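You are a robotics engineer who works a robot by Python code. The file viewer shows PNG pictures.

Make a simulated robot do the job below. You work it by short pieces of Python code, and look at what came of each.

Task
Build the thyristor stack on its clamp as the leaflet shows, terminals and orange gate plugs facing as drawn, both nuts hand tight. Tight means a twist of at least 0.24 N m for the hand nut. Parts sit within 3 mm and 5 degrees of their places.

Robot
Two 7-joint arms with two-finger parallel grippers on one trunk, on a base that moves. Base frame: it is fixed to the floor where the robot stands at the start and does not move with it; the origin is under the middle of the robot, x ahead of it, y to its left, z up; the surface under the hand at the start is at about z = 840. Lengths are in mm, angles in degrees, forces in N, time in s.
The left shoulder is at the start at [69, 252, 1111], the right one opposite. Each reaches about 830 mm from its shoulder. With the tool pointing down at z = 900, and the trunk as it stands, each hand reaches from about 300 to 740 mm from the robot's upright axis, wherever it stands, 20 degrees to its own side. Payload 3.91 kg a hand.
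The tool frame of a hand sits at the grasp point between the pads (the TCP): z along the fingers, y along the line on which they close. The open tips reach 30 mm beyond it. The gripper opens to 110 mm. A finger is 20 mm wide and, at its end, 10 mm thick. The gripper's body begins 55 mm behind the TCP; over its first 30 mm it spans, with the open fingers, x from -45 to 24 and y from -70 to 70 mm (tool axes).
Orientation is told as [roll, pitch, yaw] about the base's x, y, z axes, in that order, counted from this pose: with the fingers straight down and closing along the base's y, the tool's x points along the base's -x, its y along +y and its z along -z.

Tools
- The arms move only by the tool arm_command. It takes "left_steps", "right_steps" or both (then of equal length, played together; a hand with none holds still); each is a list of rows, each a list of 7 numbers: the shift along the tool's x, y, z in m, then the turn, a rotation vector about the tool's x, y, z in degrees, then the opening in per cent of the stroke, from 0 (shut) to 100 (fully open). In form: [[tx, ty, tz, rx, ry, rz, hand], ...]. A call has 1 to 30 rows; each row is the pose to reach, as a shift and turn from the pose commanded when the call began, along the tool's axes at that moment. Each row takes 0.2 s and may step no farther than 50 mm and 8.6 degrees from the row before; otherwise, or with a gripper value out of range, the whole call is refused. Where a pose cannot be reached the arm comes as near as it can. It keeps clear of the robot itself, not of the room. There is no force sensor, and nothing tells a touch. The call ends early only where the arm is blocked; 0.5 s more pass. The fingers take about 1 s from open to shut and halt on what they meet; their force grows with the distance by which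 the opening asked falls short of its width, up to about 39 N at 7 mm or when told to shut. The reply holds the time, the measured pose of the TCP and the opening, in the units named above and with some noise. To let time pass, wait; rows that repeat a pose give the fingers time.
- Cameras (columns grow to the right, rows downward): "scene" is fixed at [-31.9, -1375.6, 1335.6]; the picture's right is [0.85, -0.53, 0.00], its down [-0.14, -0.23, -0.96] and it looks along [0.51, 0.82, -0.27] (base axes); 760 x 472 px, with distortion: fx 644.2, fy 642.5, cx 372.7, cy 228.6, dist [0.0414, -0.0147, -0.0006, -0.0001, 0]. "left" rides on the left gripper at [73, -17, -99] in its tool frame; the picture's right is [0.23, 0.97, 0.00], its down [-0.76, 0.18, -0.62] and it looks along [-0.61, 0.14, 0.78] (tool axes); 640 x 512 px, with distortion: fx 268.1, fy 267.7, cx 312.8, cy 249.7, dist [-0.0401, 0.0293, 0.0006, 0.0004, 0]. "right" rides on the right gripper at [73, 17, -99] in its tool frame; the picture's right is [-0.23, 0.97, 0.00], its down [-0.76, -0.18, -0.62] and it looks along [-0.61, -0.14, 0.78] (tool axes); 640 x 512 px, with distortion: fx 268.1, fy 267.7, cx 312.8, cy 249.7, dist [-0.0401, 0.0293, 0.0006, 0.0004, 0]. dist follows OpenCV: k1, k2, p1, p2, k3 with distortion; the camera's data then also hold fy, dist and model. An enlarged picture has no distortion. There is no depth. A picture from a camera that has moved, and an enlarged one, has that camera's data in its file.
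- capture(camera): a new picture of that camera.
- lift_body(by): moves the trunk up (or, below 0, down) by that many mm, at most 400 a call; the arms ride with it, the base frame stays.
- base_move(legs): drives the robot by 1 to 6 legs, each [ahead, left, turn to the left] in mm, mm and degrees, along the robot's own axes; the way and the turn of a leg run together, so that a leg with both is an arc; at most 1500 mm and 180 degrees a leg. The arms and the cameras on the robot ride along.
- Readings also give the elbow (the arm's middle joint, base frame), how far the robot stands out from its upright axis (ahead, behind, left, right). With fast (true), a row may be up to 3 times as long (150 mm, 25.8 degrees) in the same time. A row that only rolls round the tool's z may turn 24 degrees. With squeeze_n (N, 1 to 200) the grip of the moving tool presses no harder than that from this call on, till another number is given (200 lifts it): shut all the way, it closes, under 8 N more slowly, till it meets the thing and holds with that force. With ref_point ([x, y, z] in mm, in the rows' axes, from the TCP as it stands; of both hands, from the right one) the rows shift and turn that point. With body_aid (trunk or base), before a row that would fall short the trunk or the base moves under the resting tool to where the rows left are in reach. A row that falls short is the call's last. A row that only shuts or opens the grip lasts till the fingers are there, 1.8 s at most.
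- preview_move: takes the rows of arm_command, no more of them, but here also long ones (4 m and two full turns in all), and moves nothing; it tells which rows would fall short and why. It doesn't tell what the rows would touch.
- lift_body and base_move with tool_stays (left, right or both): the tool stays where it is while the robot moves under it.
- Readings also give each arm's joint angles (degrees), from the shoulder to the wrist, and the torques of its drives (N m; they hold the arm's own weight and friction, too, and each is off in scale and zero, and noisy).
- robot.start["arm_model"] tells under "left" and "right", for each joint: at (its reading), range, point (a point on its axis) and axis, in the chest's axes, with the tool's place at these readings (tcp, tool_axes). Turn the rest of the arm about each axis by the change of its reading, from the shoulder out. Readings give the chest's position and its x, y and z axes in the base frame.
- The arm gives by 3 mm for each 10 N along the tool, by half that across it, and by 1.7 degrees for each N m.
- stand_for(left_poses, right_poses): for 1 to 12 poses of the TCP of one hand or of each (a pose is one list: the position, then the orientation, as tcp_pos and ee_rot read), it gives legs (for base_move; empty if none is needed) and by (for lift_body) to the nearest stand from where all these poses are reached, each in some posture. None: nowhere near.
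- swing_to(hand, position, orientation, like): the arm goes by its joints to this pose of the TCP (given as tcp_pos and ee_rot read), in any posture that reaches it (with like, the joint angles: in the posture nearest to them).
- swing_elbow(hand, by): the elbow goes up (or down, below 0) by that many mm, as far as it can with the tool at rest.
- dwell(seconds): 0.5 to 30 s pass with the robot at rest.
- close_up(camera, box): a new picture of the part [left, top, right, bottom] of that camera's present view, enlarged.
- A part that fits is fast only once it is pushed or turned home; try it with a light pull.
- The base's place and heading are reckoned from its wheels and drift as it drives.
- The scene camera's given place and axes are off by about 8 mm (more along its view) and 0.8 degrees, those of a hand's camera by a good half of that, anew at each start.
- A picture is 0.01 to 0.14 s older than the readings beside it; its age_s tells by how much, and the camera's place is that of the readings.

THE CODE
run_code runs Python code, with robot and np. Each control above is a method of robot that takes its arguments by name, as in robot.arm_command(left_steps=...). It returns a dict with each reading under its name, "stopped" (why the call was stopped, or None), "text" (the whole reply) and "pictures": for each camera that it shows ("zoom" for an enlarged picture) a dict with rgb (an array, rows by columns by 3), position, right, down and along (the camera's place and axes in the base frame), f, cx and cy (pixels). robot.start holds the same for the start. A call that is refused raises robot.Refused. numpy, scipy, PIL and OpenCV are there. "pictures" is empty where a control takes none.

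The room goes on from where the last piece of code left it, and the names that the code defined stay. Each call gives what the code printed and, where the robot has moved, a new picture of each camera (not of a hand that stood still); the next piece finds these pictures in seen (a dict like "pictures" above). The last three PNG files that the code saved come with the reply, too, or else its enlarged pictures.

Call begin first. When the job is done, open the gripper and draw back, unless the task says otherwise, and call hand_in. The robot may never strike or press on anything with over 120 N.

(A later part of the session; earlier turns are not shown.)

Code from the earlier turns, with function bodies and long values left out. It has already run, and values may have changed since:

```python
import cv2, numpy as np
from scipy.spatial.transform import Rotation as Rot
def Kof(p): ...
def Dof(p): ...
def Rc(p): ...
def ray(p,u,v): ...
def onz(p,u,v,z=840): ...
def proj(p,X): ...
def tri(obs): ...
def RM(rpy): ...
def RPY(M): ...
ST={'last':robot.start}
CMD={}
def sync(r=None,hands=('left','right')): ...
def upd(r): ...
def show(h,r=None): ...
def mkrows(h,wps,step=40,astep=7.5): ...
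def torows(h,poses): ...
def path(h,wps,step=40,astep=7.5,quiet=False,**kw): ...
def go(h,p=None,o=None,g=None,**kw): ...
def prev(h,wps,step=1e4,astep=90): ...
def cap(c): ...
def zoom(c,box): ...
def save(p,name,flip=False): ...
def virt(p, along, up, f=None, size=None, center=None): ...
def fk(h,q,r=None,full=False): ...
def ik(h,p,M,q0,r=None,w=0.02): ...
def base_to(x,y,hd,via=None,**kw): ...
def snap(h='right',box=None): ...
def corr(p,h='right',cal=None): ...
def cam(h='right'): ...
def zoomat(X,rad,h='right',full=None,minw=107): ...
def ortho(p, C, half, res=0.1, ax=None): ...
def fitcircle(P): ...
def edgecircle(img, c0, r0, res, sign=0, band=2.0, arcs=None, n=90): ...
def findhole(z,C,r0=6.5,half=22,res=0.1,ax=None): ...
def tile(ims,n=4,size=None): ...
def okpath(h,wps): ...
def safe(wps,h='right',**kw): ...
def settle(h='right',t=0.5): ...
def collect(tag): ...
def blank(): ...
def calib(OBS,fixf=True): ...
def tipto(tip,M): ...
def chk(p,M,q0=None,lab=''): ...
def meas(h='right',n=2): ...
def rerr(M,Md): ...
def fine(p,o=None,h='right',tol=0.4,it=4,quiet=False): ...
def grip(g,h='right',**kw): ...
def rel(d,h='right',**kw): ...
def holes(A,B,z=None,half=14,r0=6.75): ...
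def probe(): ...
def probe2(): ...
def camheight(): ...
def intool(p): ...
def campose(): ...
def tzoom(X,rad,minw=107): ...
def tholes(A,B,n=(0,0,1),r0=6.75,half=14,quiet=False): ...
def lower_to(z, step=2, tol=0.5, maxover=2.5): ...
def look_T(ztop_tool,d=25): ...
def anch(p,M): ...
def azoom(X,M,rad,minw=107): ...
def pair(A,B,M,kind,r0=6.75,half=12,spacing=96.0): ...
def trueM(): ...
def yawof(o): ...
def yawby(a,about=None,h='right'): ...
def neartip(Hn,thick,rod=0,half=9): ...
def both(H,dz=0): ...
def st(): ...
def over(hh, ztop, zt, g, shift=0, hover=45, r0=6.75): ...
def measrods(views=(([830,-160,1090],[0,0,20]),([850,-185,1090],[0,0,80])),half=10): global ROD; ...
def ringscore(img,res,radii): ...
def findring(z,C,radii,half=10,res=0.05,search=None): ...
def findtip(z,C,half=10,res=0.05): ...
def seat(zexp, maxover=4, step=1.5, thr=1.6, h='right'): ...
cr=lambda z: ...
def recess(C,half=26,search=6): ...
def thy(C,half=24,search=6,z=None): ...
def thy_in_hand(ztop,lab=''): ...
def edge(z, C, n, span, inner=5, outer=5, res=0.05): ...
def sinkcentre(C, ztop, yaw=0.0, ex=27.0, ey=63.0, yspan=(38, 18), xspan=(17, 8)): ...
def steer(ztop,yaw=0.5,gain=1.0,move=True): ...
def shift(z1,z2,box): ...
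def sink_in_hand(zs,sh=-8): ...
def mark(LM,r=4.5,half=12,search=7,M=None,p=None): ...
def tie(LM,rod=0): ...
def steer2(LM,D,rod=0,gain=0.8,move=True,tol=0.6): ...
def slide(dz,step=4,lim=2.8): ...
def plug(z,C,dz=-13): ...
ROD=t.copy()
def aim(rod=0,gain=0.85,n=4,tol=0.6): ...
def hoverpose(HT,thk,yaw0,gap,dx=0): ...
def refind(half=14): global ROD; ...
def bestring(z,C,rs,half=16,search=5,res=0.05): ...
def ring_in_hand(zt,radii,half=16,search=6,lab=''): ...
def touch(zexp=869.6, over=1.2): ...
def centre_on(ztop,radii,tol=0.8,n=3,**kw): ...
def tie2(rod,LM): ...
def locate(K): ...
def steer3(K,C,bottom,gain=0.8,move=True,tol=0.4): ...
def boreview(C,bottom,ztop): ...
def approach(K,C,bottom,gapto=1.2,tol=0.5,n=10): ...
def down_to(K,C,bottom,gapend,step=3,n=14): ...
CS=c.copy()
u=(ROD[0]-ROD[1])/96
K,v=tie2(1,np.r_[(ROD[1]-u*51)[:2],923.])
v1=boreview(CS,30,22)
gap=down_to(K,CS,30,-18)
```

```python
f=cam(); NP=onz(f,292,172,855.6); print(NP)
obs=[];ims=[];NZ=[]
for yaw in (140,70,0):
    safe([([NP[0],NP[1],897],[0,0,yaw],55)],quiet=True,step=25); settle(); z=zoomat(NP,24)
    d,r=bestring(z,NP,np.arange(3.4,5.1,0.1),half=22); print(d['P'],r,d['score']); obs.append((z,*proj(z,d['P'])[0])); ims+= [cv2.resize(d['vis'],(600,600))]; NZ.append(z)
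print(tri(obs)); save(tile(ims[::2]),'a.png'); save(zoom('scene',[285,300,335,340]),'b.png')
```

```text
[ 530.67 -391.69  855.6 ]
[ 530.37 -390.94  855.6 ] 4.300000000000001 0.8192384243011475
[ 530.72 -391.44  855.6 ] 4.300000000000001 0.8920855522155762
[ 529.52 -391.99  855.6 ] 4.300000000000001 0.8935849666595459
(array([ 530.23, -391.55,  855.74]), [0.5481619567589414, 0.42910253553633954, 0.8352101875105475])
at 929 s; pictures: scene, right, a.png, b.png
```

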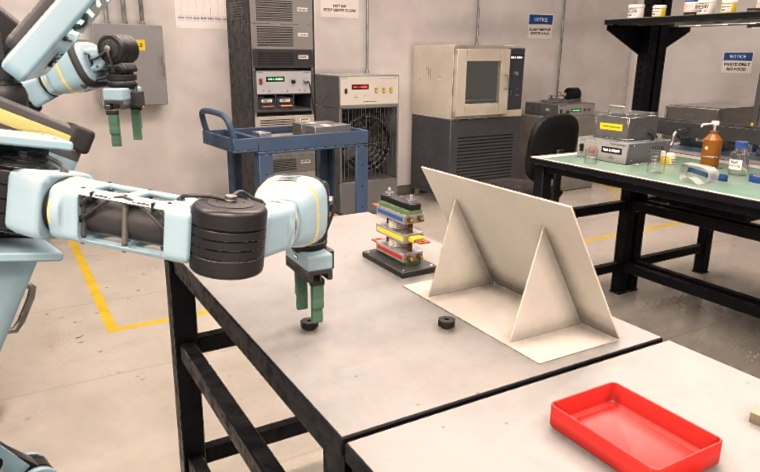

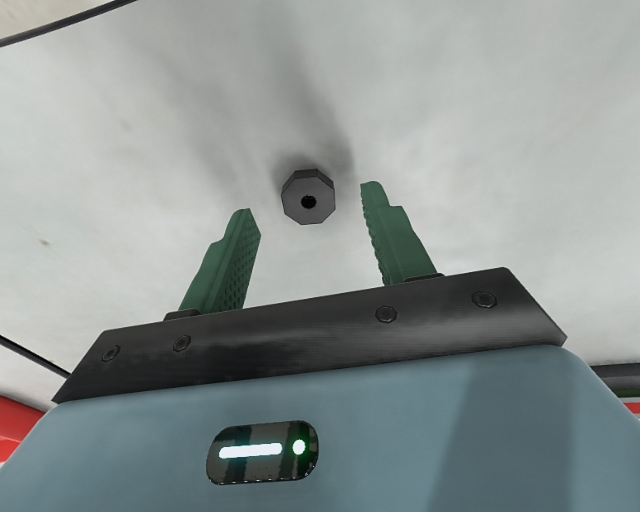

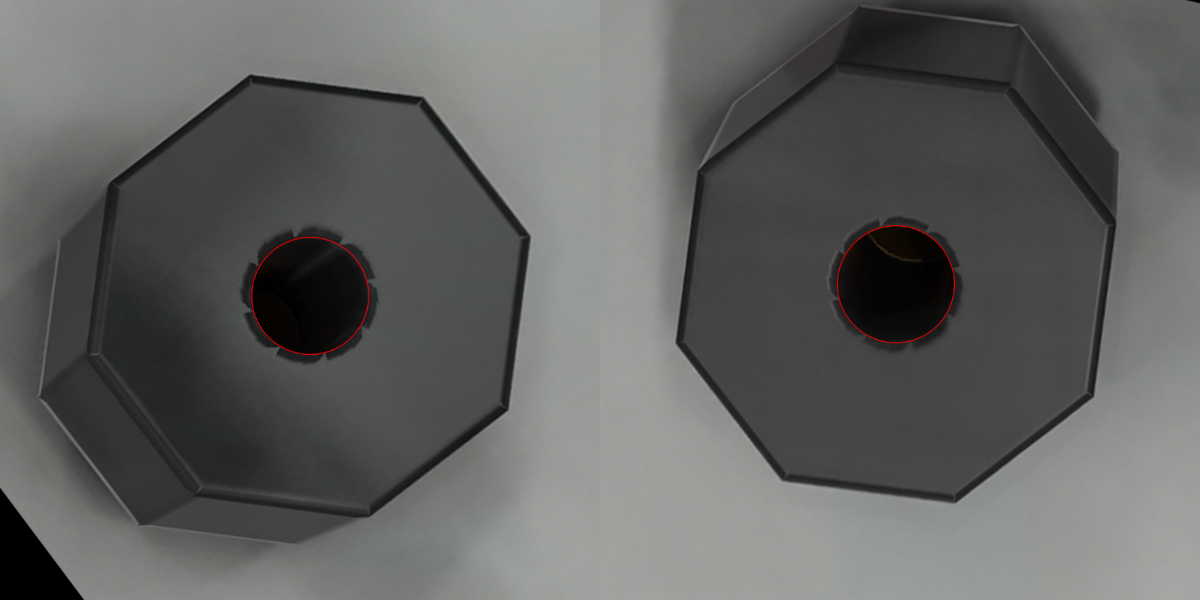

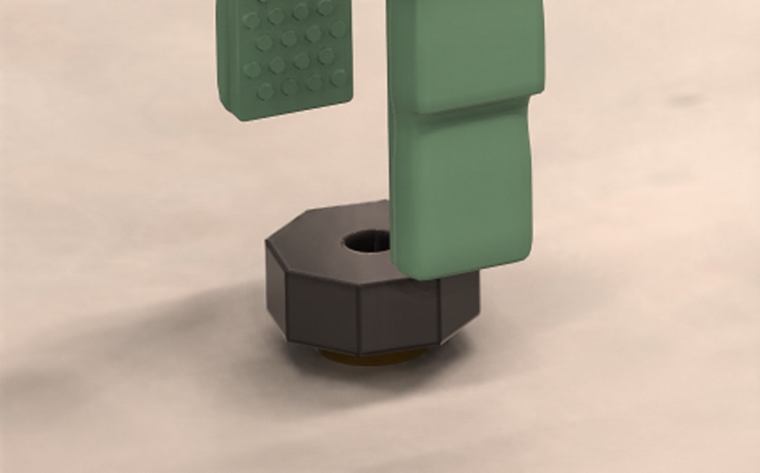

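```python
def octa(z,C):
    img,X=ortho(z,np.array(C,float),19,0.08); g=cv2.GaussianBlur(img.astype(np.float32).mean(2),(0,0),2)
    gu,gv=cv2.Sobel(g,cv2.CV_32F,1,0),cv2.Sobel(g,cv2.CV_32F,0,1); d=(X-np.array(C))[...,:2]; rr=np.linalg.norm(d,axis=2)
    th=np.arctan2(gu,gv); m=np.minimum(np.hypot(gu,gv),15); a=img.astype(int); green=cv2.dilate((a[...,1]-a[...,0]>14).astype(np.uint8),np.ones((15,15)))>0
    w=m*(rr>14.3)*(rr<17)*(np.abs(np.cos(th-np.arctan2(d[...,1],d[...,0])))>0.88)*~green
    s=(w*np.exp(8j*th)).sum(); return np.degrees(np.angle(s))/8,abs(s)/w.sum()
def nutpose(C,search=5):
    settle(); z=zoomat(C,24); d=findring(z,np.array(C,float),[4.3],12,0.05,search=search); a,q=octa(z,d['P'])
    print('nut',d['P'],'%.2f'%d['score'],'flats %.1f (%.2f)'%(a,q)); return d['P'],a
NP,a=nutpose([530.2,-391.5,855.7])
go('right',None,[0,0,a],quiet=True); centre_on(855.7,[4.3],tol=0.7)
rel([0,0,875-CMD['right'][0][2]],step=4,quiet=True); lower_to(872.3,maxover=1.5); centre_on(855.7,[4.3],tol=0.6,n=4)
zs=[campose()[0][2],ST['last']['right_tcp_pos'][2]]
grip(0); zs+=[campose()[0][2],ST['last']['right_tcp_pos'][2]]; ZN=np.mean(zs)-855.7; print(zs,ZN)
c,v=ring_in_hand(ZN,[4.3])
rel([0,0,8],step=2,quiet=True); settle(t=1); c,v=ring_in_hand(ZN,[4.3],half=20); save(v,'a.png'); save(zoom('scene',[285,300,335,340]),'b.png')
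```

```text
nut [ 529.4  -392.05  855.7 ] 0.88 flats -7.3 (0.77)
 centre in tool [ 0.3   0.36 40.38] score 0.86 w 60.5
lowered: true 871.5 cmd 873.4 [15.69, 2.06, 10.87, 0.87, 0.02, 0.03, 0.16]
 centre in tool [ 1.27  0.9  15.67] score 0.89 w 60.5
 centre in tool [ 0.43  0.6  16.54] score 0.88 w 60.5
 centre in tool [-0.34 -0.71 16.76] score 0.88 w 60.5
 centre in tool [-0.39 -0.66 16.87] score 0.87 w 60.5
grip 30.6 [530.2, -390.6, 874.2]
[np.float64(872.5715516477866), 874.1, np.float64(872.6776744705062), 874.2] 17.687306529573107
 centre in tool [-0.78 -0.15 17.69] score 0.91 w 30.6
 centre in tool [-0.78 -0.15 17.69] score 0.89 w 30.6
at 944 s; pictures: scene, right, a.png, b.png
```

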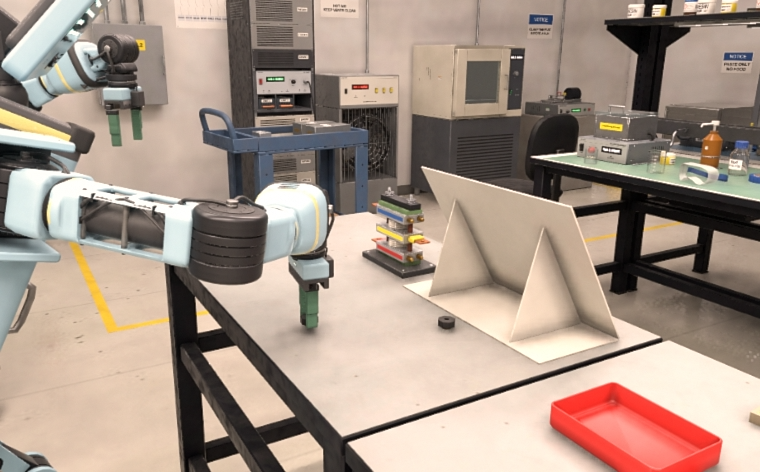

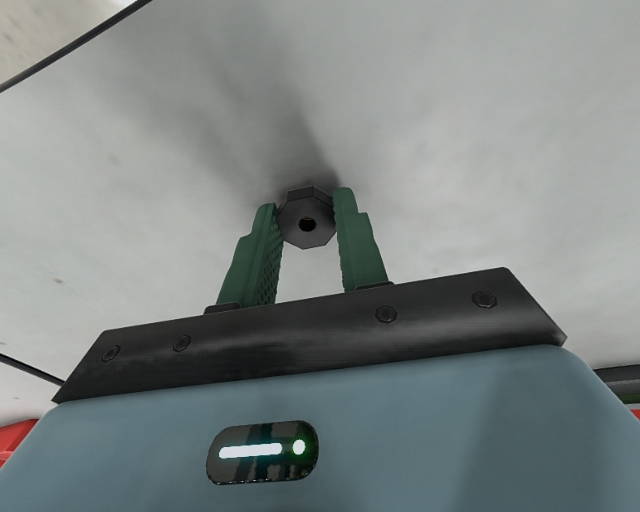

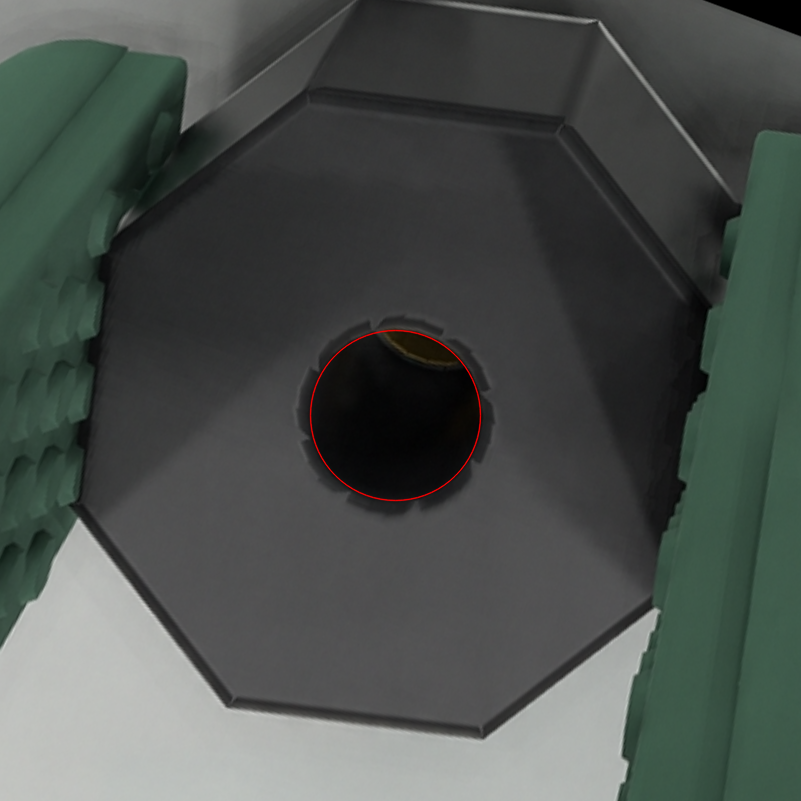

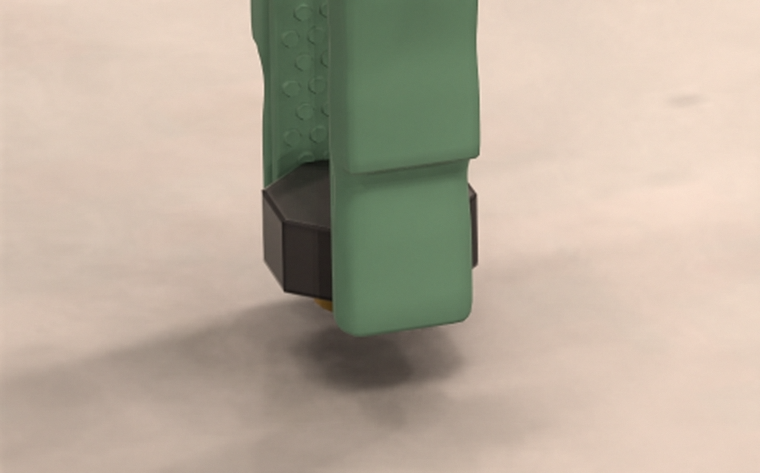

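```python
import inspect
print(CMD['right'][0], RPY(CMD['right'][1]), CMD['right'][2])
print({k:v for k,v in ST['last'].items() if k not in ('pictures','text')})
```

```text
[ 529.87 -391.48  881.4 ] [ 0.    0.   -7.32] 0
{'stopped': None, 'clock': 944.3, 'left_tcp_pos': [328.9, 256.0, 1149.0], 'left_ee_rot': [-0.1, -0.2, -31.5], 'left_grip_width': 110.1, 'left_joint angles': [138.2, 59.5, -80.1, 107.7, -69.7, 112.8, -171.0], 'left_joint torques': [15.65, -1.31, 5.25, -2.0, 0.25, -0.05, -0.04], 'left_elbow': [98.8, 414.9, 1208.6], 'right_tcp_pos': [530.6, -391.2, 883.0], 'right_ee_rot': [0.2, 0.1, -7.3], 'right_grip_width': 30.6, 'right_joint angles': [103.6, 63.9, -83.6, 105.0, 83.0, -85.9, 61.0], 'right_joint torques': [15.41, 1.64, 10.99, 0.99, 0.03, -0.05, 0.13], 'right_elbow': [323.1, -622.4, 1097.9], 'trunk travel left (down, up)': [-398.0, 116.0], 'robot x, y, heading': [-26.0, -147.3, 12.8], 'stands out': [536.0, 292.0, 595.0, 608.0], 'chest position': [22.8, -139.4, 1143.7], 'chest axes': [[0.8688, 0.1975, -0.4541], [-0.2217, 0.9751, 0.0], [0.4428, 0.1007, 0.8909]], 'arm_model': {'left': {'at': [145.56, 6.49, -72.7, 78.76, -65.9, 113.24, -98.54], 'range': [[-66.0, 170.0], [-23.0, 147.0], [-147.0, 147.0], [2.0, 144.0], [-164.0, 164.0], [-115.0, 115.0], [-172.0, 172.0]], 'point': [[20.0, 182.0, 0.0], [20.0, 252.0, 0.0], [76.1, 263.3, 81.8], [201.5, 261.1, 280.4], [212.1, 180.7, 343.5], [197.2, -9.1, 429.6], [223.8, -9.1, 381.4]], 'axis': [[0.0, -1.0, 0.0], [-0.8247, 0.0, 0.5655], [-0.5619, -0.113, -0.8195], [0.8064, -0.2954, -0.5122], [0.0712, 0.9085, -0.4119], [0.8652, 0.1493, 0.4788], [-0.4842, 0.0003, 0.8749]], 'slides': [False, False, False, False, False, False, False], 'tcp': [289.2, -9.1, 263.3], 'tool_axes': [[-0.8749, -0.0008, -0.4842], [-0.0006, 1.0, -0.0007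], [0.4842, -0.0003, -0.8749]]}, 'right': {'at': [29.29, 117.48, 25.75, 110.05, 125.41, -101.98, 30.22], 'range': [[-66.0, 170.0], [-23.0, 147.0], [-147.0, 147.0], [2.0, 144.0], [-164.0, 164.0], [-115.0, 115.0], [-172.0, 172.0]], 'point': [[20.0, -182.0, 0.0], [20.0, -252.0, 0.0], [-2.5, -340.6, 40.2], [-37.2, -541.2, 157.2], [25.3, -515.8, 234.7], [158.6, -412.9, 358.3], [185.3, -412.9, 310.2]], 'axis': [[0.0, -1.0, 0.0], [-0.8722, 0.0, -0.4892], [-0.2257, -0.8872, 0.4025], [-0.7698, 0.4156, 0.4844], [0.6383, 0.4925, 0.5917], [0.4401, -0.864, 0.2445], [0.4854, -0.0001, -0.8743]], 'slides': [False, False, False, False, False, False, False], 'tcp': [250.9, -412.9, 192.2], 'tool_axes': [[-0.8743, -0.0002, -0.4854], [-0.0001, 1.0, -0.0002], [0.4854, -0.0001, -0.8743]]}}, "left joints allow a turn about the tool's z of": [0.0, -350.0], "right joints allow a turn about the tool's z of": [110.0, -230.0], 'stopped in leg 2': "the robot was blocked (the scanner: something stands in the base's way); the commanded pose is now the measured one", 'the left hand was carried 15.0 mm aside': ''}
at 944 s; pictures: none, as the robot has not moved
```

```python
r=safe([([530,-391.5,960],None,None)],step=10)
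print(ST['last']['right_grip_width'])
```

```text
right pos [529.4, -393.0, 958.5] rot [0.3, 0.1, -7.3] w 30.6 q [111.9, 64.7, -80.9, 106.0, 89.3, -94.7, 61.2] stop None t 946.4
   err [-0.6 -1.5 -1.5] [0.31 0.06 0.02]
30.6
at 946 s; pictures: scene, right
```

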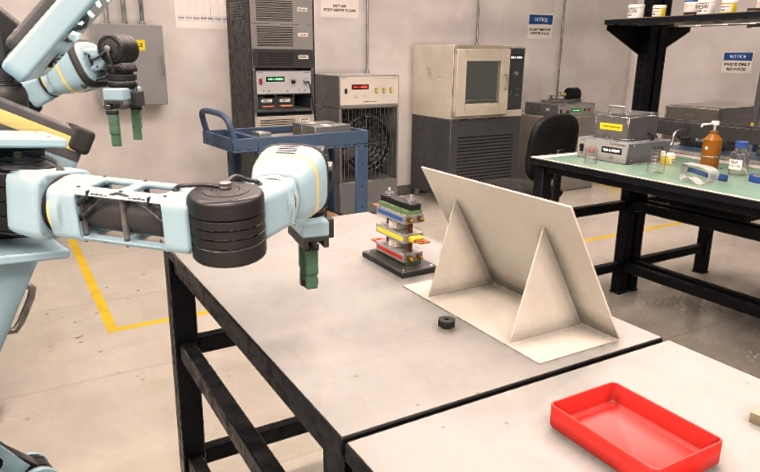

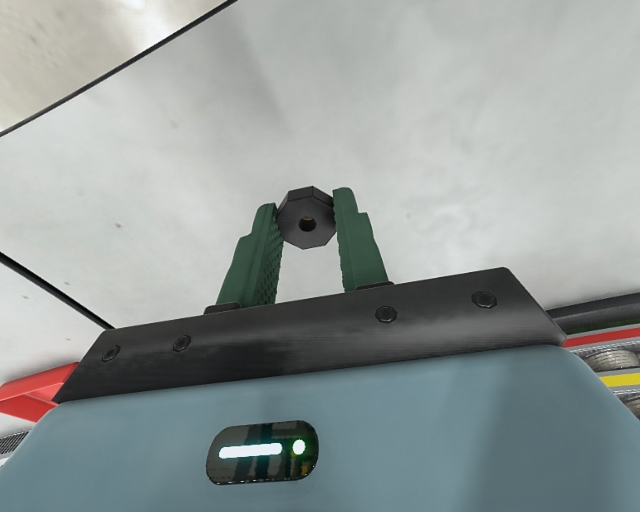

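```python
r=safe([([530,-391.5,1100],[0,0,0],None)],step=14)
base_to(138,150,13,via=[(20,150,13)])
show('right'); print(CMD['right'][0],RPY(CMD['right'][1]))
```

```text
right pos [530.2, -392.2, 1101.2] rot [0.1, -0.1, -0.3] w 30.6 q [123.2, 59.7, -72.2, 99.2, 97.6, -112.4, 54.6] stop None t 949.0
   err [ 0.2 -0.7  1.2] [ 0.1 -0.1 -0.3]
base [136.2, 147.9, 12.6] None chest [181.0, 158.7, 1147.6]
right pos [688.1, -96.5, 1101.8] rot [0.2, -0.1, -0.5] w 30.6 q [123.2, 59.6, -72.3, 99.1, 97.6, -112.3, 54.6] stop None t 953.5
[ 688.1  -96.5 1101.8] [ 0.2 -0.1 -0.5]
at 954 s; pictures: scene, right, left
```

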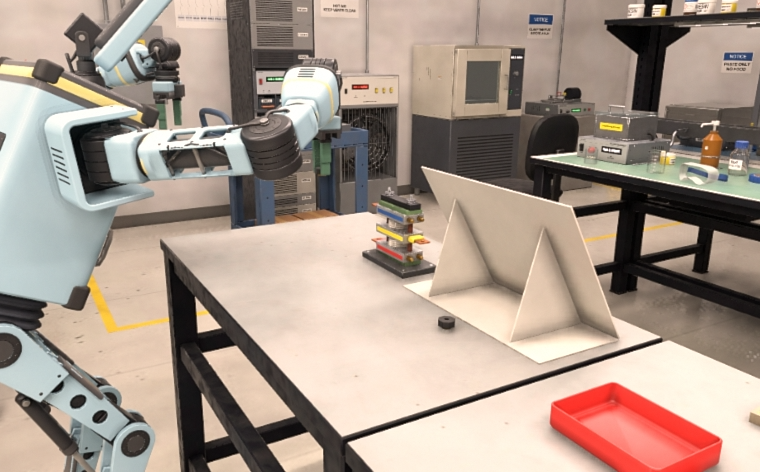

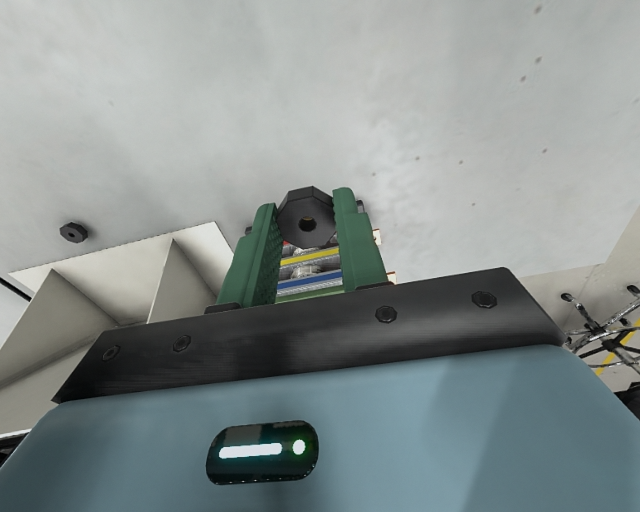

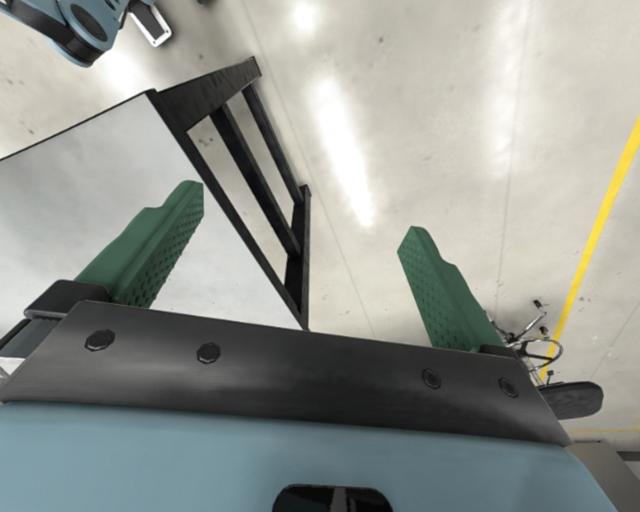

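```python
r=safe([([868,-185,1098],[0,0,0],None)],step=14)
v=refind(half=16); save(v,'a.png'); print(ROD); st()
c,vis=ring_in_hand(ZN,[4.3]); save(vis,'b.png'); save(cap('right'),'c.png')
```

```text
right pos [868.5, -185.2, 1098.0] rot [-0.2, 0.1, 0.2] w 30.6 q [129.3, 28.9, -78.4, 16.5, 75.7, -105.8, -0.9] stop None t 957.1
   err [ 0.5 -0.2  0. ] [-0.2  0.1  0.2]
tip [ 863.4   -97.35 1020.2 ] 0.72
tip [ 871.45 -188.13 1020.2 ] 0.90
[[ 869.45  -92.15 1020.2 ]
 [ 871.45 -188.13 1020.2 ]]
cmd [ 868. -185. 1098.] cam-cmd [ 1.77  1.72 -1.34] rot [-0.06  0.12  0.16] w 30.6 tq [23.9, -2.24, 3.56, 1.86, 0.03, -0.01, 0.16] elbow [571.9, -151.8, 1211.4]
 centre in tool [-0.8  -0.2  17.69] score 0.75 w 30.6
at 959 s; pictures: scene, right, a.png, b.png, c.png
```

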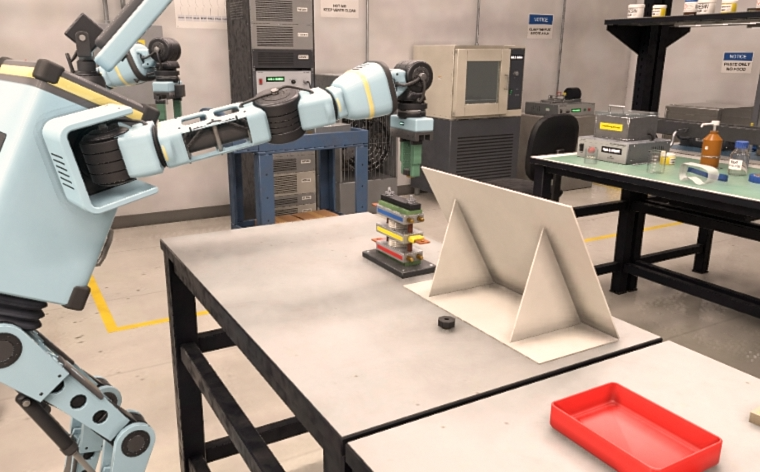

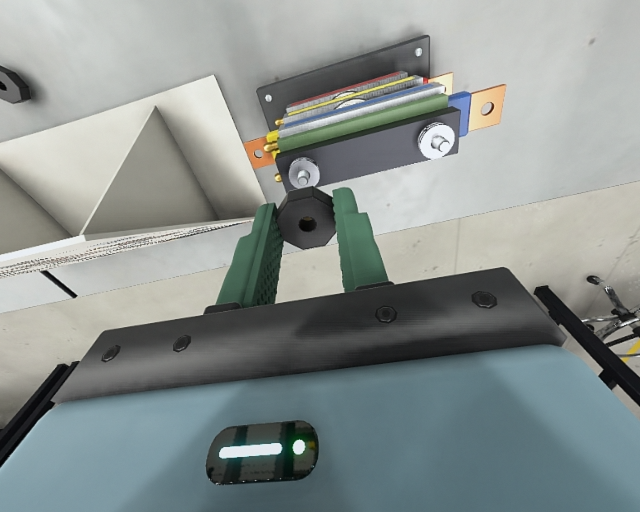

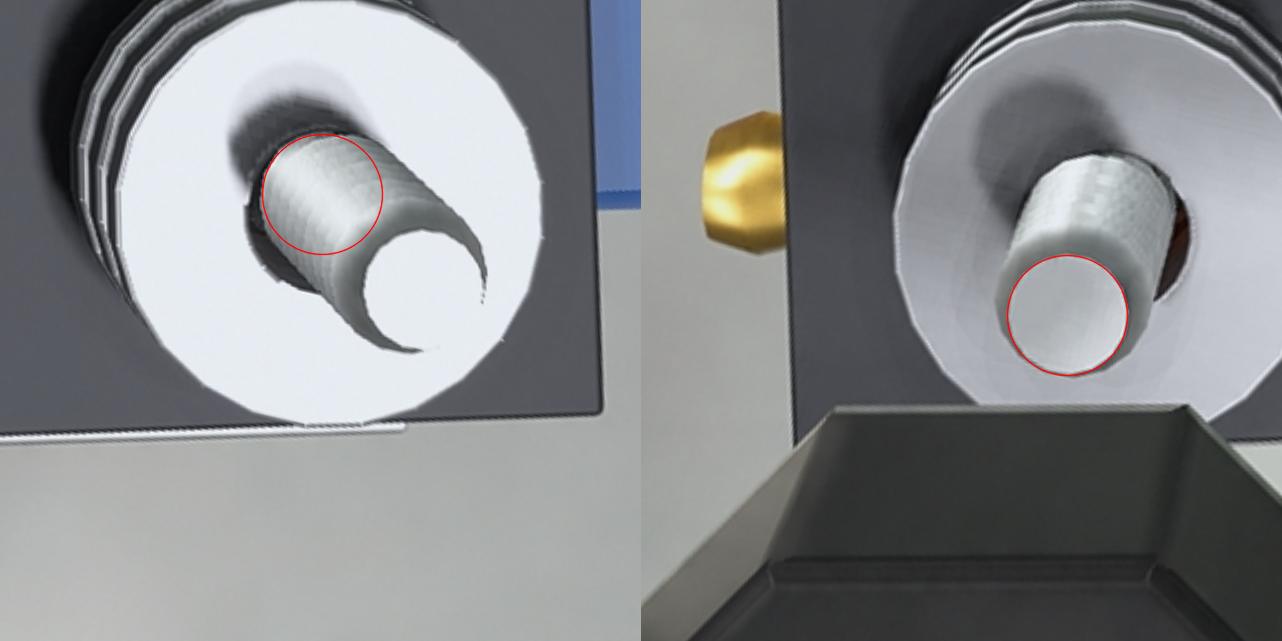

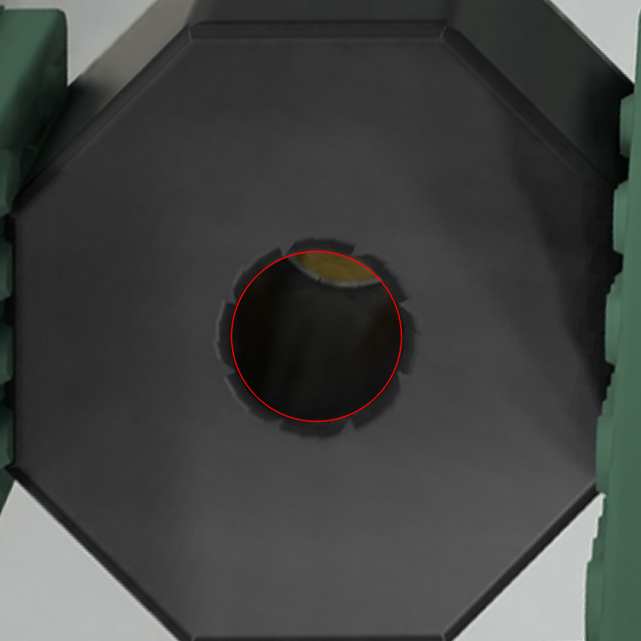

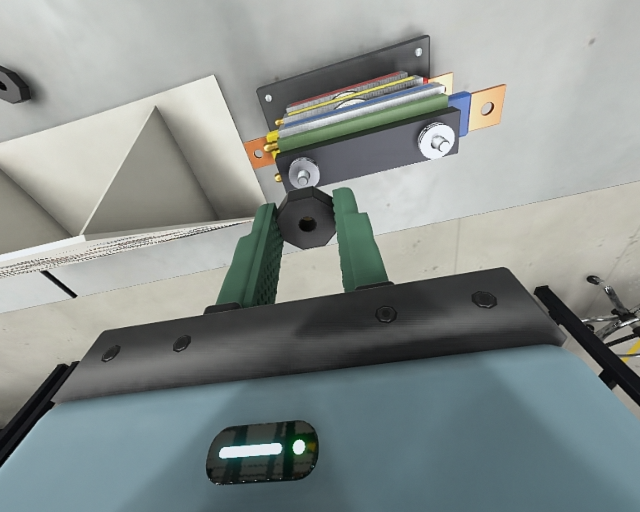

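```python
ROD[0]=[868.3,-92.2,1020.2]
u=(ROD[0]-ROD[1])/96
rel([1,-2.5,-3],quiet=True)
K,v=tie2(1,np.r_[(ROD[1]-u*51)[:2],923.]); save(v,'a.png'); print(K)
C=c[:2].copy(); BOT=ZN+16
steer3(K,C,BOT,move=False); st(); show('right')
```

```text
tip [ -2.42  92.89 -73.24] [  0.67  -3.06 -73.24] s 0.997 [(0.7, 0.0, 0.0), (0.9, 0.0, 0.0)]
mark rel tip [  1.37 -50.31 -97.2 ] 0.93 tip rel TCP [  0.67  -3.06 -73.24]
{'rod': 1, 'other': array([-3.09, 95.95,  0.  ]), 'mark': array([  1.37, -50.31, -97.2 ]), 'tip': array([ 871.45, -188.13, 1020.2 ])}
tip-bore [-0.1  -2.88] gap 39.49 | readings [  0.3   -1.09 -40.07] sc [0.69, 0.92] res [0.01 0.01] cmd z 1095.0 tq1 23.67
cmd [ 869.  -187.5 1095. ] cam-cmd [ 1.37  0.61 -1.05] rot [-0.18  0.16  0.01] w 30.6 tq [23.6, -2.36, 3.11, 1.69, 0.03, -0.02, 0.17] elbow [573.7, -150.2, 1214.1]
right pos [870.1, -187.7, 1095.4] rot [-0.2, 0.1, 0.2] w 30.6 q [129.1, 28.4, -78.4, 14.9, 75.6, -105.3, -1.8] stop None t 960.7
at 961 s; pictures: scene, right, a.png
```

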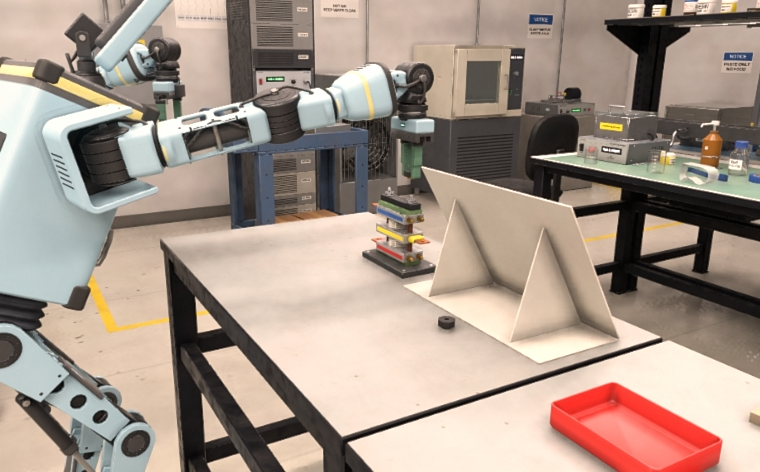

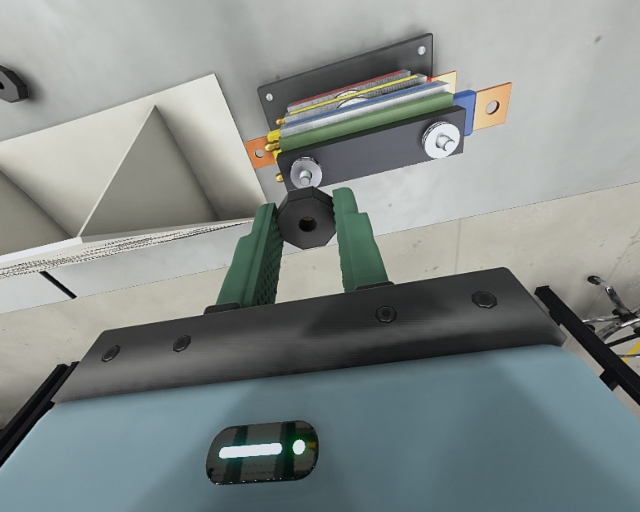

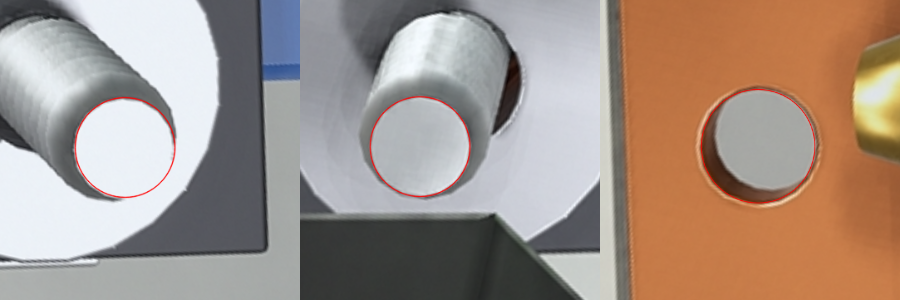

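```python
rel([0,-2.3,-20],step=8,quiet=True); steer3(K,C,BOT)
rel([0,0,-13],step=6,quiet=True); steer3(K,C,BOT); steer3(K,C,BOT,move=False); st(); show('right'); blank()
```

```text
tip-bore [0.61 0.6 ] gap 19.10 | readings [  0.23   1.47 -19.36] sc [0.83, 0.92] res [0. 0.] cmd z 1075.0 tq1 23.99
tip-bore [ 0.07 -0.34] gap 6.87 | readings [-0.56  0.16 -7.16] sc [0.87, 0.92] res [0.03 0.03] cmd z 1062.0 tq1 23.97
tip-bore [ 0.06 -0.42] gap 6.91 | readings [-0.57  0.07 -7.27] sc [0.87, 0.93] res [0.01 0.01] cmd z 1062.0 tq1 23.51
cmd [ 869.49 -189.32 1062.  ] cam-cmd [ 1.76  1.37 -0.94] rot [-0.14  0.14  0.21] w 30.6 tq [23.23, -1.89, 5.13, 1.91, 0.04, 0.0, 0.18] elbow [566.3, -181.9, 1186.6]
right pos [869.6, -187.8, 1061.1] rot [-0.2, 0.1, 0.2] w 30.6 q [124.3, 34.5, -76.3, 27.2, 76.5, -104.0, 4.2] stop None t 964.9
at 965 s; pictures: scene, right, z.png
```

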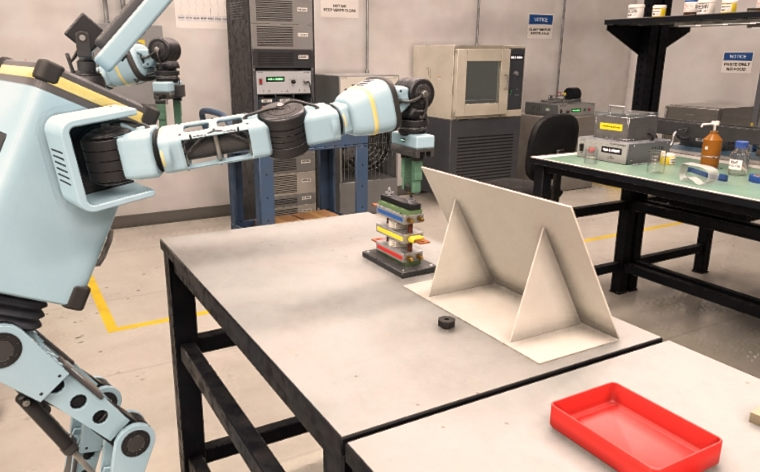

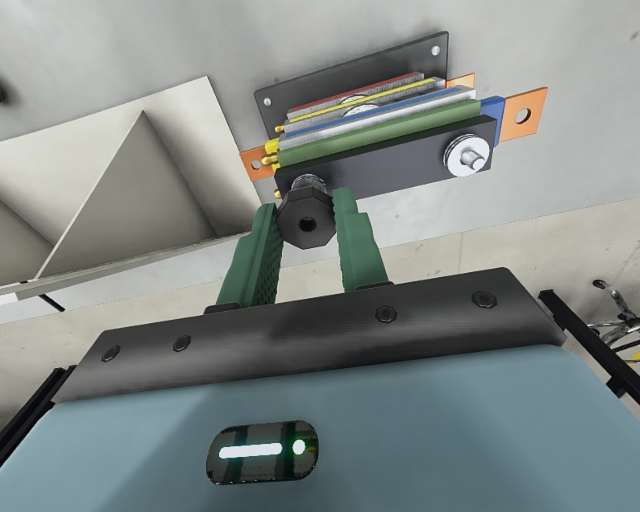

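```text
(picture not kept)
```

```python
approach(K,C,BOT,gapto=1.0,tol=0.45); st()
z=zoom('scene',[375,165,445,215]); save(z,'a.png'); print(z['rgb'].shape,z['f'])
```

```text
tip-bore [ 0.09 -0.46] gap 6.93 | readings [-0.56  0.07 -7.16] sc [0.87, 0.93] res [0.02 0.02] cmd z 1062.0 tq1 23.33
tip-bore [0.38 0.27] gap 4.33 | readings [ 0.71  1.47 -4.61] sc [0.88, 0.92] res [0.05 0.05] cmd z 1059.5 tq1 23.31
tip-bore [0.37 0.29] gap 2.16 | readings [ 0.21  0.47 -2.21] sc [0.87, 0.93] res [0.03 0.03] cmd z 1057.0 tq1 23.62
tip-bore [-0.88 -0.04] gap 1.72 | readings [-1.06  0.84 -1.16] sc [0.87, 0.93] res [0.05 0.05] cmd z 1056.1 tq1 22.91
tip-bore [-0.3  -0.12] gap 1.12 | readings [-0.57  0.8  -0.53] sc [0.87, 0.92] res [0.02 0.02] cmd z 1055.5 tq1 22.58
cmd [ 869.46 -189.28 1055.49] cam-cmd [ 1.83  0.58 -1.07] rot [-0.04  0.22  0.12] w 30.6 tq [22.86, -1.18, 4.69, 1.71, -0.06, 0.39, 0.17] elbow [567.8, -180.5, 1184.4]
(473, 760, 3) 6068.4
at 970 s; pictures: scene, right, a.png
```

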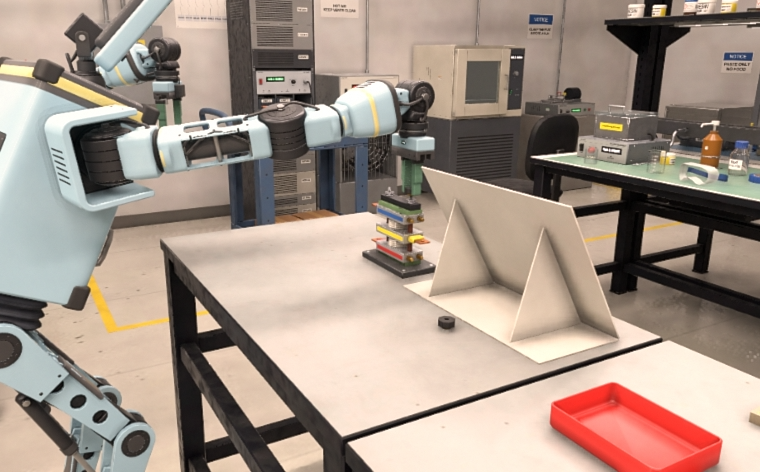

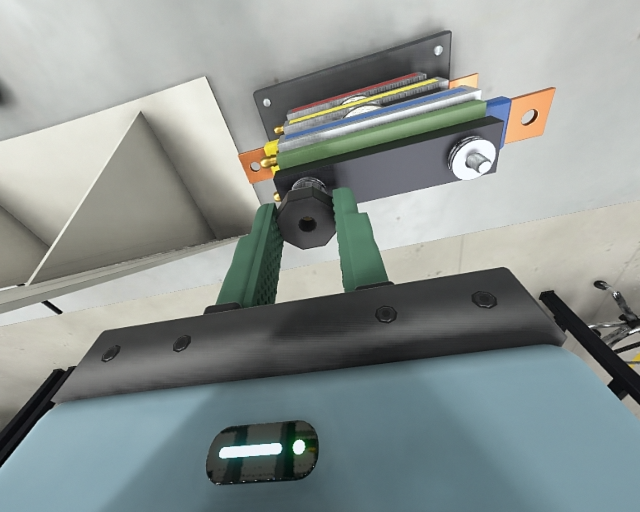

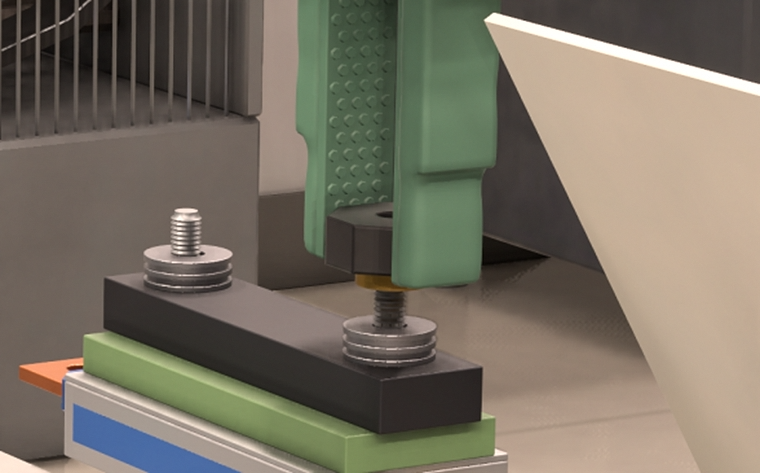

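```python
H=[]
for i in range(7):
    e,gap=steer3(K,C,BOT,move=False); H.append((CMD['right'][0][2],gap)); print('    ',ST['last']['right_joint torques'])
    if len(H)>2 and H[-3][1]-gap<0.4: break
    rel([np.clip(e[0]*0.4,-0.3,0.3),np.clip(e[1]*0.4,-0.3,0.3),-1],quiet=True)
st(); c2,vis=ring_in_hand(ZN,[4.3])
z=zoom('scene',[375,165,445,215]); save(z,'a.png')
```

```text
tip-bore [-0.31 -0.09] gap 1.16 | readings [-0.58  0.81 -0.64] sc [0.87, 0.92] res [0. 0.] cmd z 1055.5 tq1 22.66
     [22.66, -1.57, 5.26, 1.99, 0.03, 0.41, 0.2]
tip-bore [-0.15 -0.33] gap -1.06 | readings [0.11 1.5  0.74] sc [0.89, 0.93] res [0.05 0.05] cmd z 1054.5 tq1 23.64
     [23.64, -0.74, 5.24, 1.8, -0.08, 0.33, 0.11]
tip-bore [0.12 0.31] gap -1.89 | readings [0.73 0.18 2.63] sc [0.88, 0.92] res [0. 0.] cmd z 1053.5 tq1 23.09
     [23.09, -1.51, 5.26, 1.94, 0.01, 0.01, 0.16]
tip-bore [0.06 0.27] gap -3.01 | readings [0.12 1.72 3.27] sc [0.89, 0.92] res [0.09 0.09] cmd z 1052.5 tq1 23.36
     [23.36, -1.05, 5.4, 1.88, -0.07, 0.01, 0.16]
tip-bore [ 0.24 -0.01] gap -4.02 | readings [1.46 1.23 4.2 ] sc [0.9, 0.93] res [0.03 0.03] cmd z 1051.5 tq1 23.37
     [23.37, -0.86, 5.17, 1.0, -0.15, 0.16, 0.13]
tip-bore [0.2 0. ] gap -4.07 | readings [1.37 1.33 4.21] sc [0.9, 0.93] res [0.06 0.06] cmd z 1050.5 tq1 23.28
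     [23.28, -0.87, 5.42, 1.6, -0.17, 0.2, 0.14]
tip-bore [ 0.47 -0.3 ] gap -5.36 | readings [0.5  0.79 6.24] sc [0.88, 0.93] res [0.12 0.12] cmd z 1049.5 tq1 22.54
     [22.54, -0.82, 5.22, 1.72, -0.4, 0.88, 0.17]
cmd [ 869.71 -189.35 1048.49] cam-cmd [ 0.55  0.6  -0.91] rot [-0.02  0.25  0.21] w 30.6 tq [22.5, -1.51, 4.91, 1.62, -0.31, 0.61, 0.17] elbow [568.7, -186.6, 1176.4]
 centre in tool [-0.7  -0.2  17.69] score 0.77 w 30.6
at 978 s; pictures: scene, right, a.png
```

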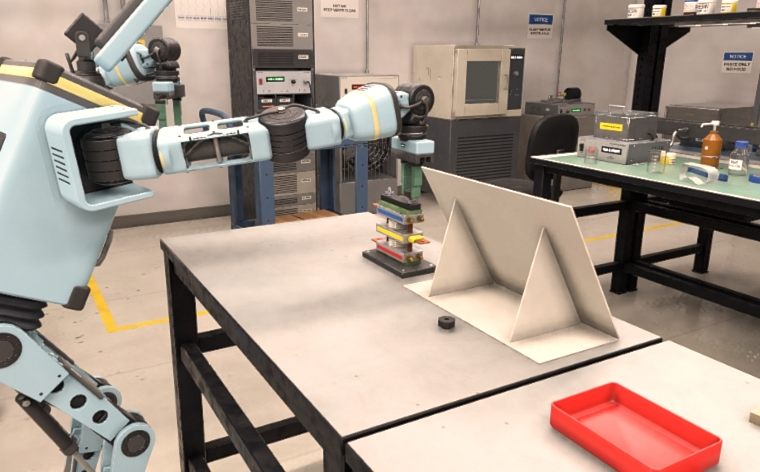

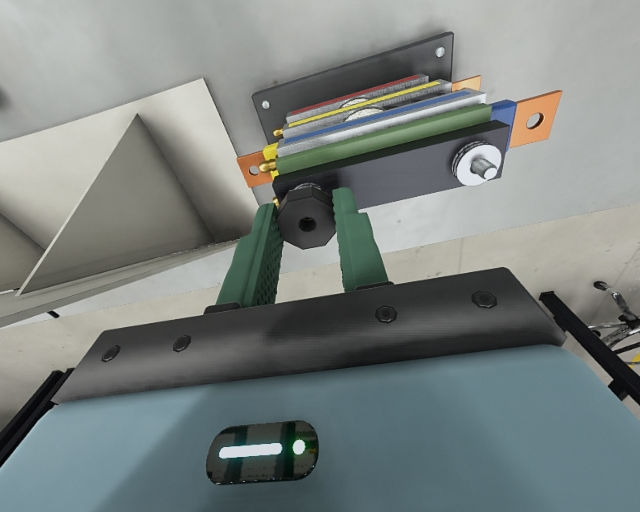

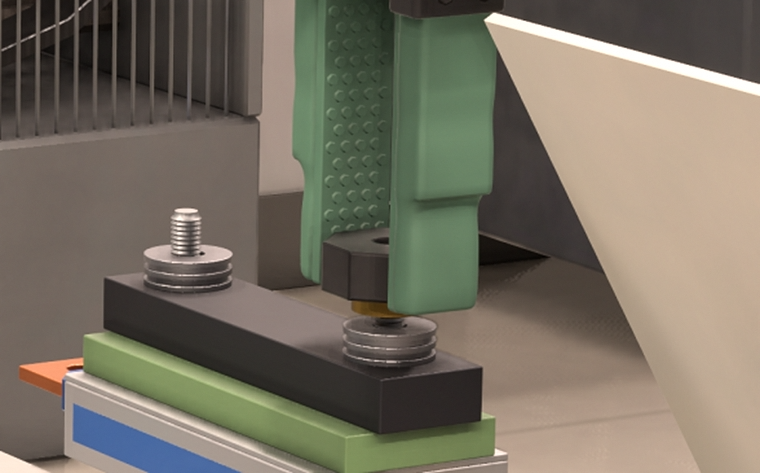

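```python
H=[]
for i in range(6):
    e,gap=steer3(K,C,BOT,move=False); H.append((CMD['right'][0][2],gap)); print('    ',ST['last']['right_joint torques'])
    if (len(H)>2 and H[-3][1]-gap<0.4) or gap<-10: break
    rel([np.clip(e[0]*0.4,-0.3,0.3),np.clip(e[1]*0.4,-0.3,0.3),-0.9],quiet=True)
st(); c2,vis=ring_in_hand(ZN,[4.3])
z=zoom('scene',[375,165,445,215]); save(z,'a.png')
```

```text
tip-bore [ 0.5  -0.29] gap -5.33 | readings [0.46 0.83 6.31] sc [0.88, 0.92] res [0.09 0.09] cmd z 1048.5 tq1 21.82
     [21.82, -0.98, 4.95, 1.57, -0.28, 0.63, 0.09]
tip-bore [ 0.48 -0.28] gap -5.34 | readings [0.5  0.83 6.26] sc [0.88, 0.93] res [0.07 0.07] cmd z 1047.6 tq1 21.17
     [21.17, -1.03, 4.34, 0.84, -0.22, 0.51, 0.14]
tip-bore [ 0.42 -0.31] gap -5.37 | readings [0.54 0.84 6.22] sc [0.88, 0.92] res [0.05 0.05] cmd z 1046.7 tq1 19.66
     [19.66, -1.24, 4.56, 1.08, -0.11, 0.34, 0.14]
cmd [ 870.1  -189.57 1046.69] cam-cmd [0.07 0.8  0.98] rot [-0.03  0.18  0.21] w 30.6 tq [19.61, -1.03, 4.5, 1.61, -0.19, 0.35, 0.09] elbow [569.0, -190.1, 1178.6]
 centre in tool [-0.7  -0.2  17.69] score 0.76 w 30.6
at 981 s; pictures: scene, a.png
```

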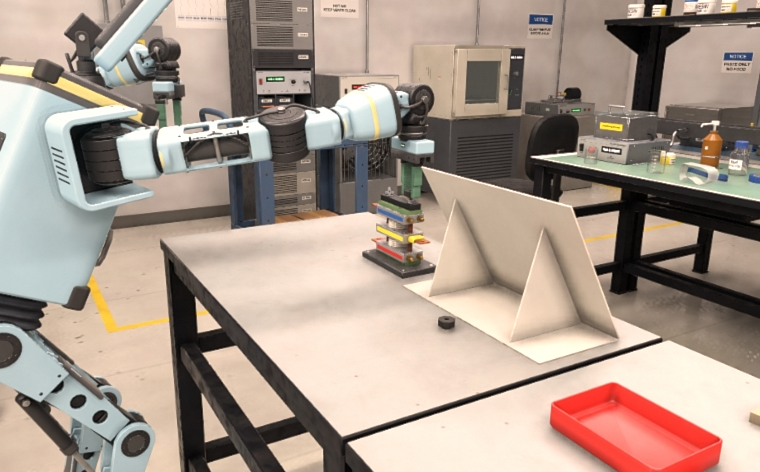

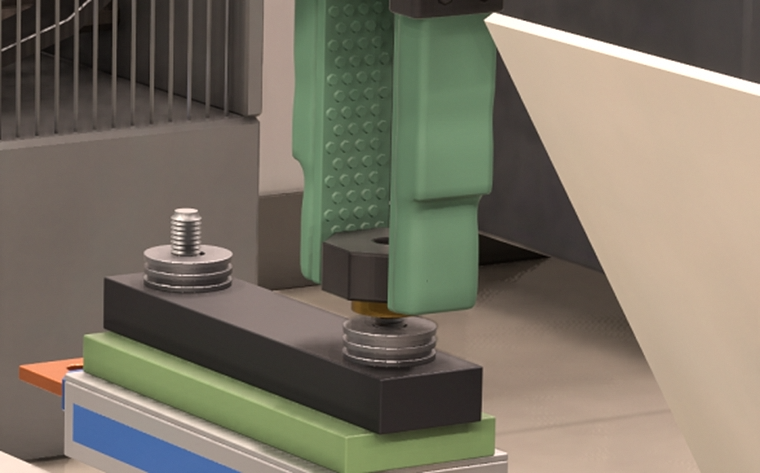

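```python
rel([0,0,0.8],quiet=True)
f=cam(); save(f,'a.png')
print('foot corner',onz(f,203,78,841),onz(f,252,222,841))
s=cap('scene')
o,d=ray(s,422,167)
# rod L tip as a check of the scene camera's offset
print('scene proj of rods',proj(s,ROD[0]),proj(s,ROD[1]))
for y in (-275,-285,-295): print(y,o+d*(y-o[1])/d[1])
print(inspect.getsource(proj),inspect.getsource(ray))
```

```text
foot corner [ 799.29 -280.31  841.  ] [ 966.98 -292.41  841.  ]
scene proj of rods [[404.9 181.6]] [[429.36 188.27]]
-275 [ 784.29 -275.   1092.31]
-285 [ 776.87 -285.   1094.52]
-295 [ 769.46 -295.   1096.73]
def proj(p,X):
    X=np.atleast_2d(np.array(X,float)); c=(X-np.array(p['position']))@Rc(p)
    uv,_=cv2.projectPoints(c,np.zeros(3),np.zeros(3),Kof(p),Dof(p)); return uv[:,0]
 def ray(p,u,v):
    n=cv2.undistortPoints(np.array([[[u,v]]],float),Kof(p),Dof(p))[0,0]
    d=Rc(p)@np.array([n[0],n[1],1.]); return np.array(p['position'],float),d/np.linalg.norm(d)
at 981 s; pictures: scene, a.png
```

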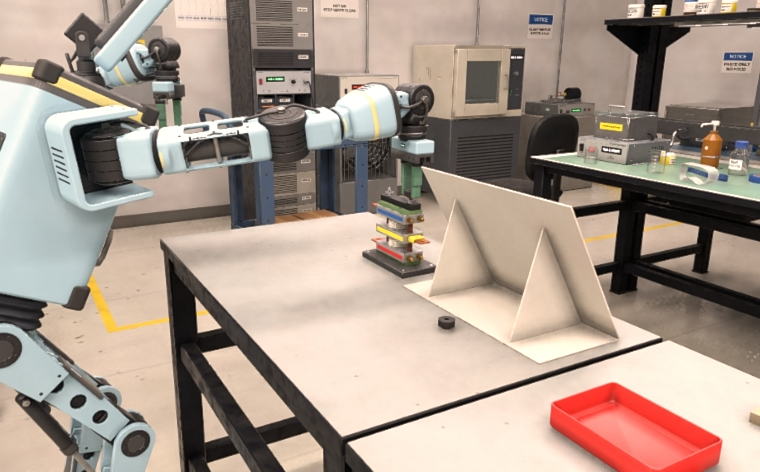

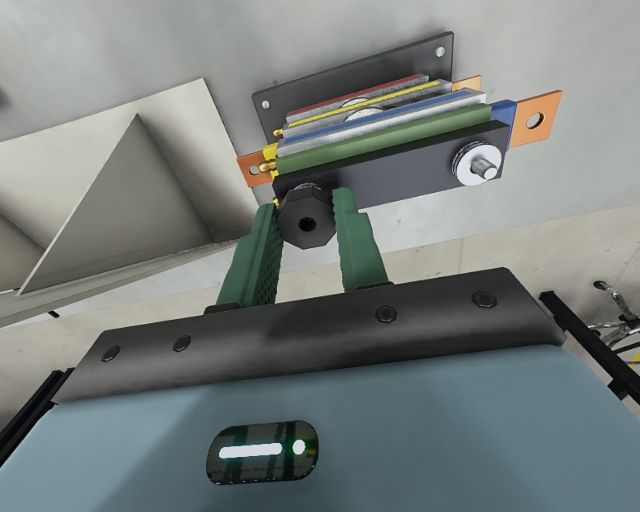

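```python
def wrap(a): return (a+180)%360-180
def cyaw(): return RPY(CMD['right'][1])[2]
def turn(dyaw,dz=0,cen=(0,0),step=7.5,g=None,**kw):
    p0,M0,g0=CMD['right']; cc=np.array([cen[0],cen[1],0.]); AX=p0+M0@cc; n=max(1,int(np.ceil(abs(dyaw)/step-1e-6))); w=[]
    for i in range(1,n+1):
        M=Rot.from_euler('z',dyaw*i/n,degrees=True).as_matrix()@M0; w.append((AX-M@cc+[0,0,dz*i/n],M,g))
    r=path('right',w,astep=step+0.1,quiet=True,**kw)
    if r['stopped']: raise RuntimeError('stopped')
    return r
def feel(n=3,lab='',show_=True):
    R=[settle() for i in range(n)]; tq=np.mean([r['right_joint torques'] for r in R],0); p=np.mean([r['right_tcp_pos'] for r in R],0)
    lag=np.mean([wrap(r['right_ee_rot'][2]-cyaw()) for r in R])
    if show_: print(lab,'yaw %.1f lag %.2f'%(cyaw(),lag),'z cmd %.1f'%CMD['right'][0][2],'pos-cmd',np.round(p-CMD['right'][0],1),'tq',np.round(tq,2),'q7 %.0f'%R[-1]['right_joint angles'][6],'w',R[-1]['right_grip_width'])
    return dict(tq=tq,lag=lag,p=p)
C=np.array([-0.75,-0.2])
feel(); z0=zoom('scene',[375,165,445,215])
for i in range(3):
    turn(-45,-1.25/8,C); feel()
z=zoom('scene',[375,165,445,215]); save(z,'a.png')
```

```text
yaw 0.0 lag 0.30 z cmd 1047.5 pos-cmd [-0.5  0.8  3.3] tq [21.23 -1.08  4.57  1.34 -0.19  0.49  0.12] q7 5 w 30.6
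 yaw -45.0 lag 0.50 z cmd 1047.3 pos-cmd [-0.7  0.7  3.4] tq [19.69 -0.86  4.33  1.65 -0.06  0.48  0.19] q7 50 w 30.6
 yaw -90.0 lag 0.50 z cmd 1047.2 pos-cmd [-0.7  0.6  1.8] tq [19.62 -1.01  4.19  1.39 -0.15  0.45  0.21] q7 95 w 30.6
 yaw -135.0 lag 0.30 z cmd 1047.0 pos-cmd [-0.6  0.9  1.8] tq [20.36 -1.67  4.12  1.7  -0.21  0.59  0.15] q7 140 w 30.6
at 992 s; pictures: scene, right, a.png
```

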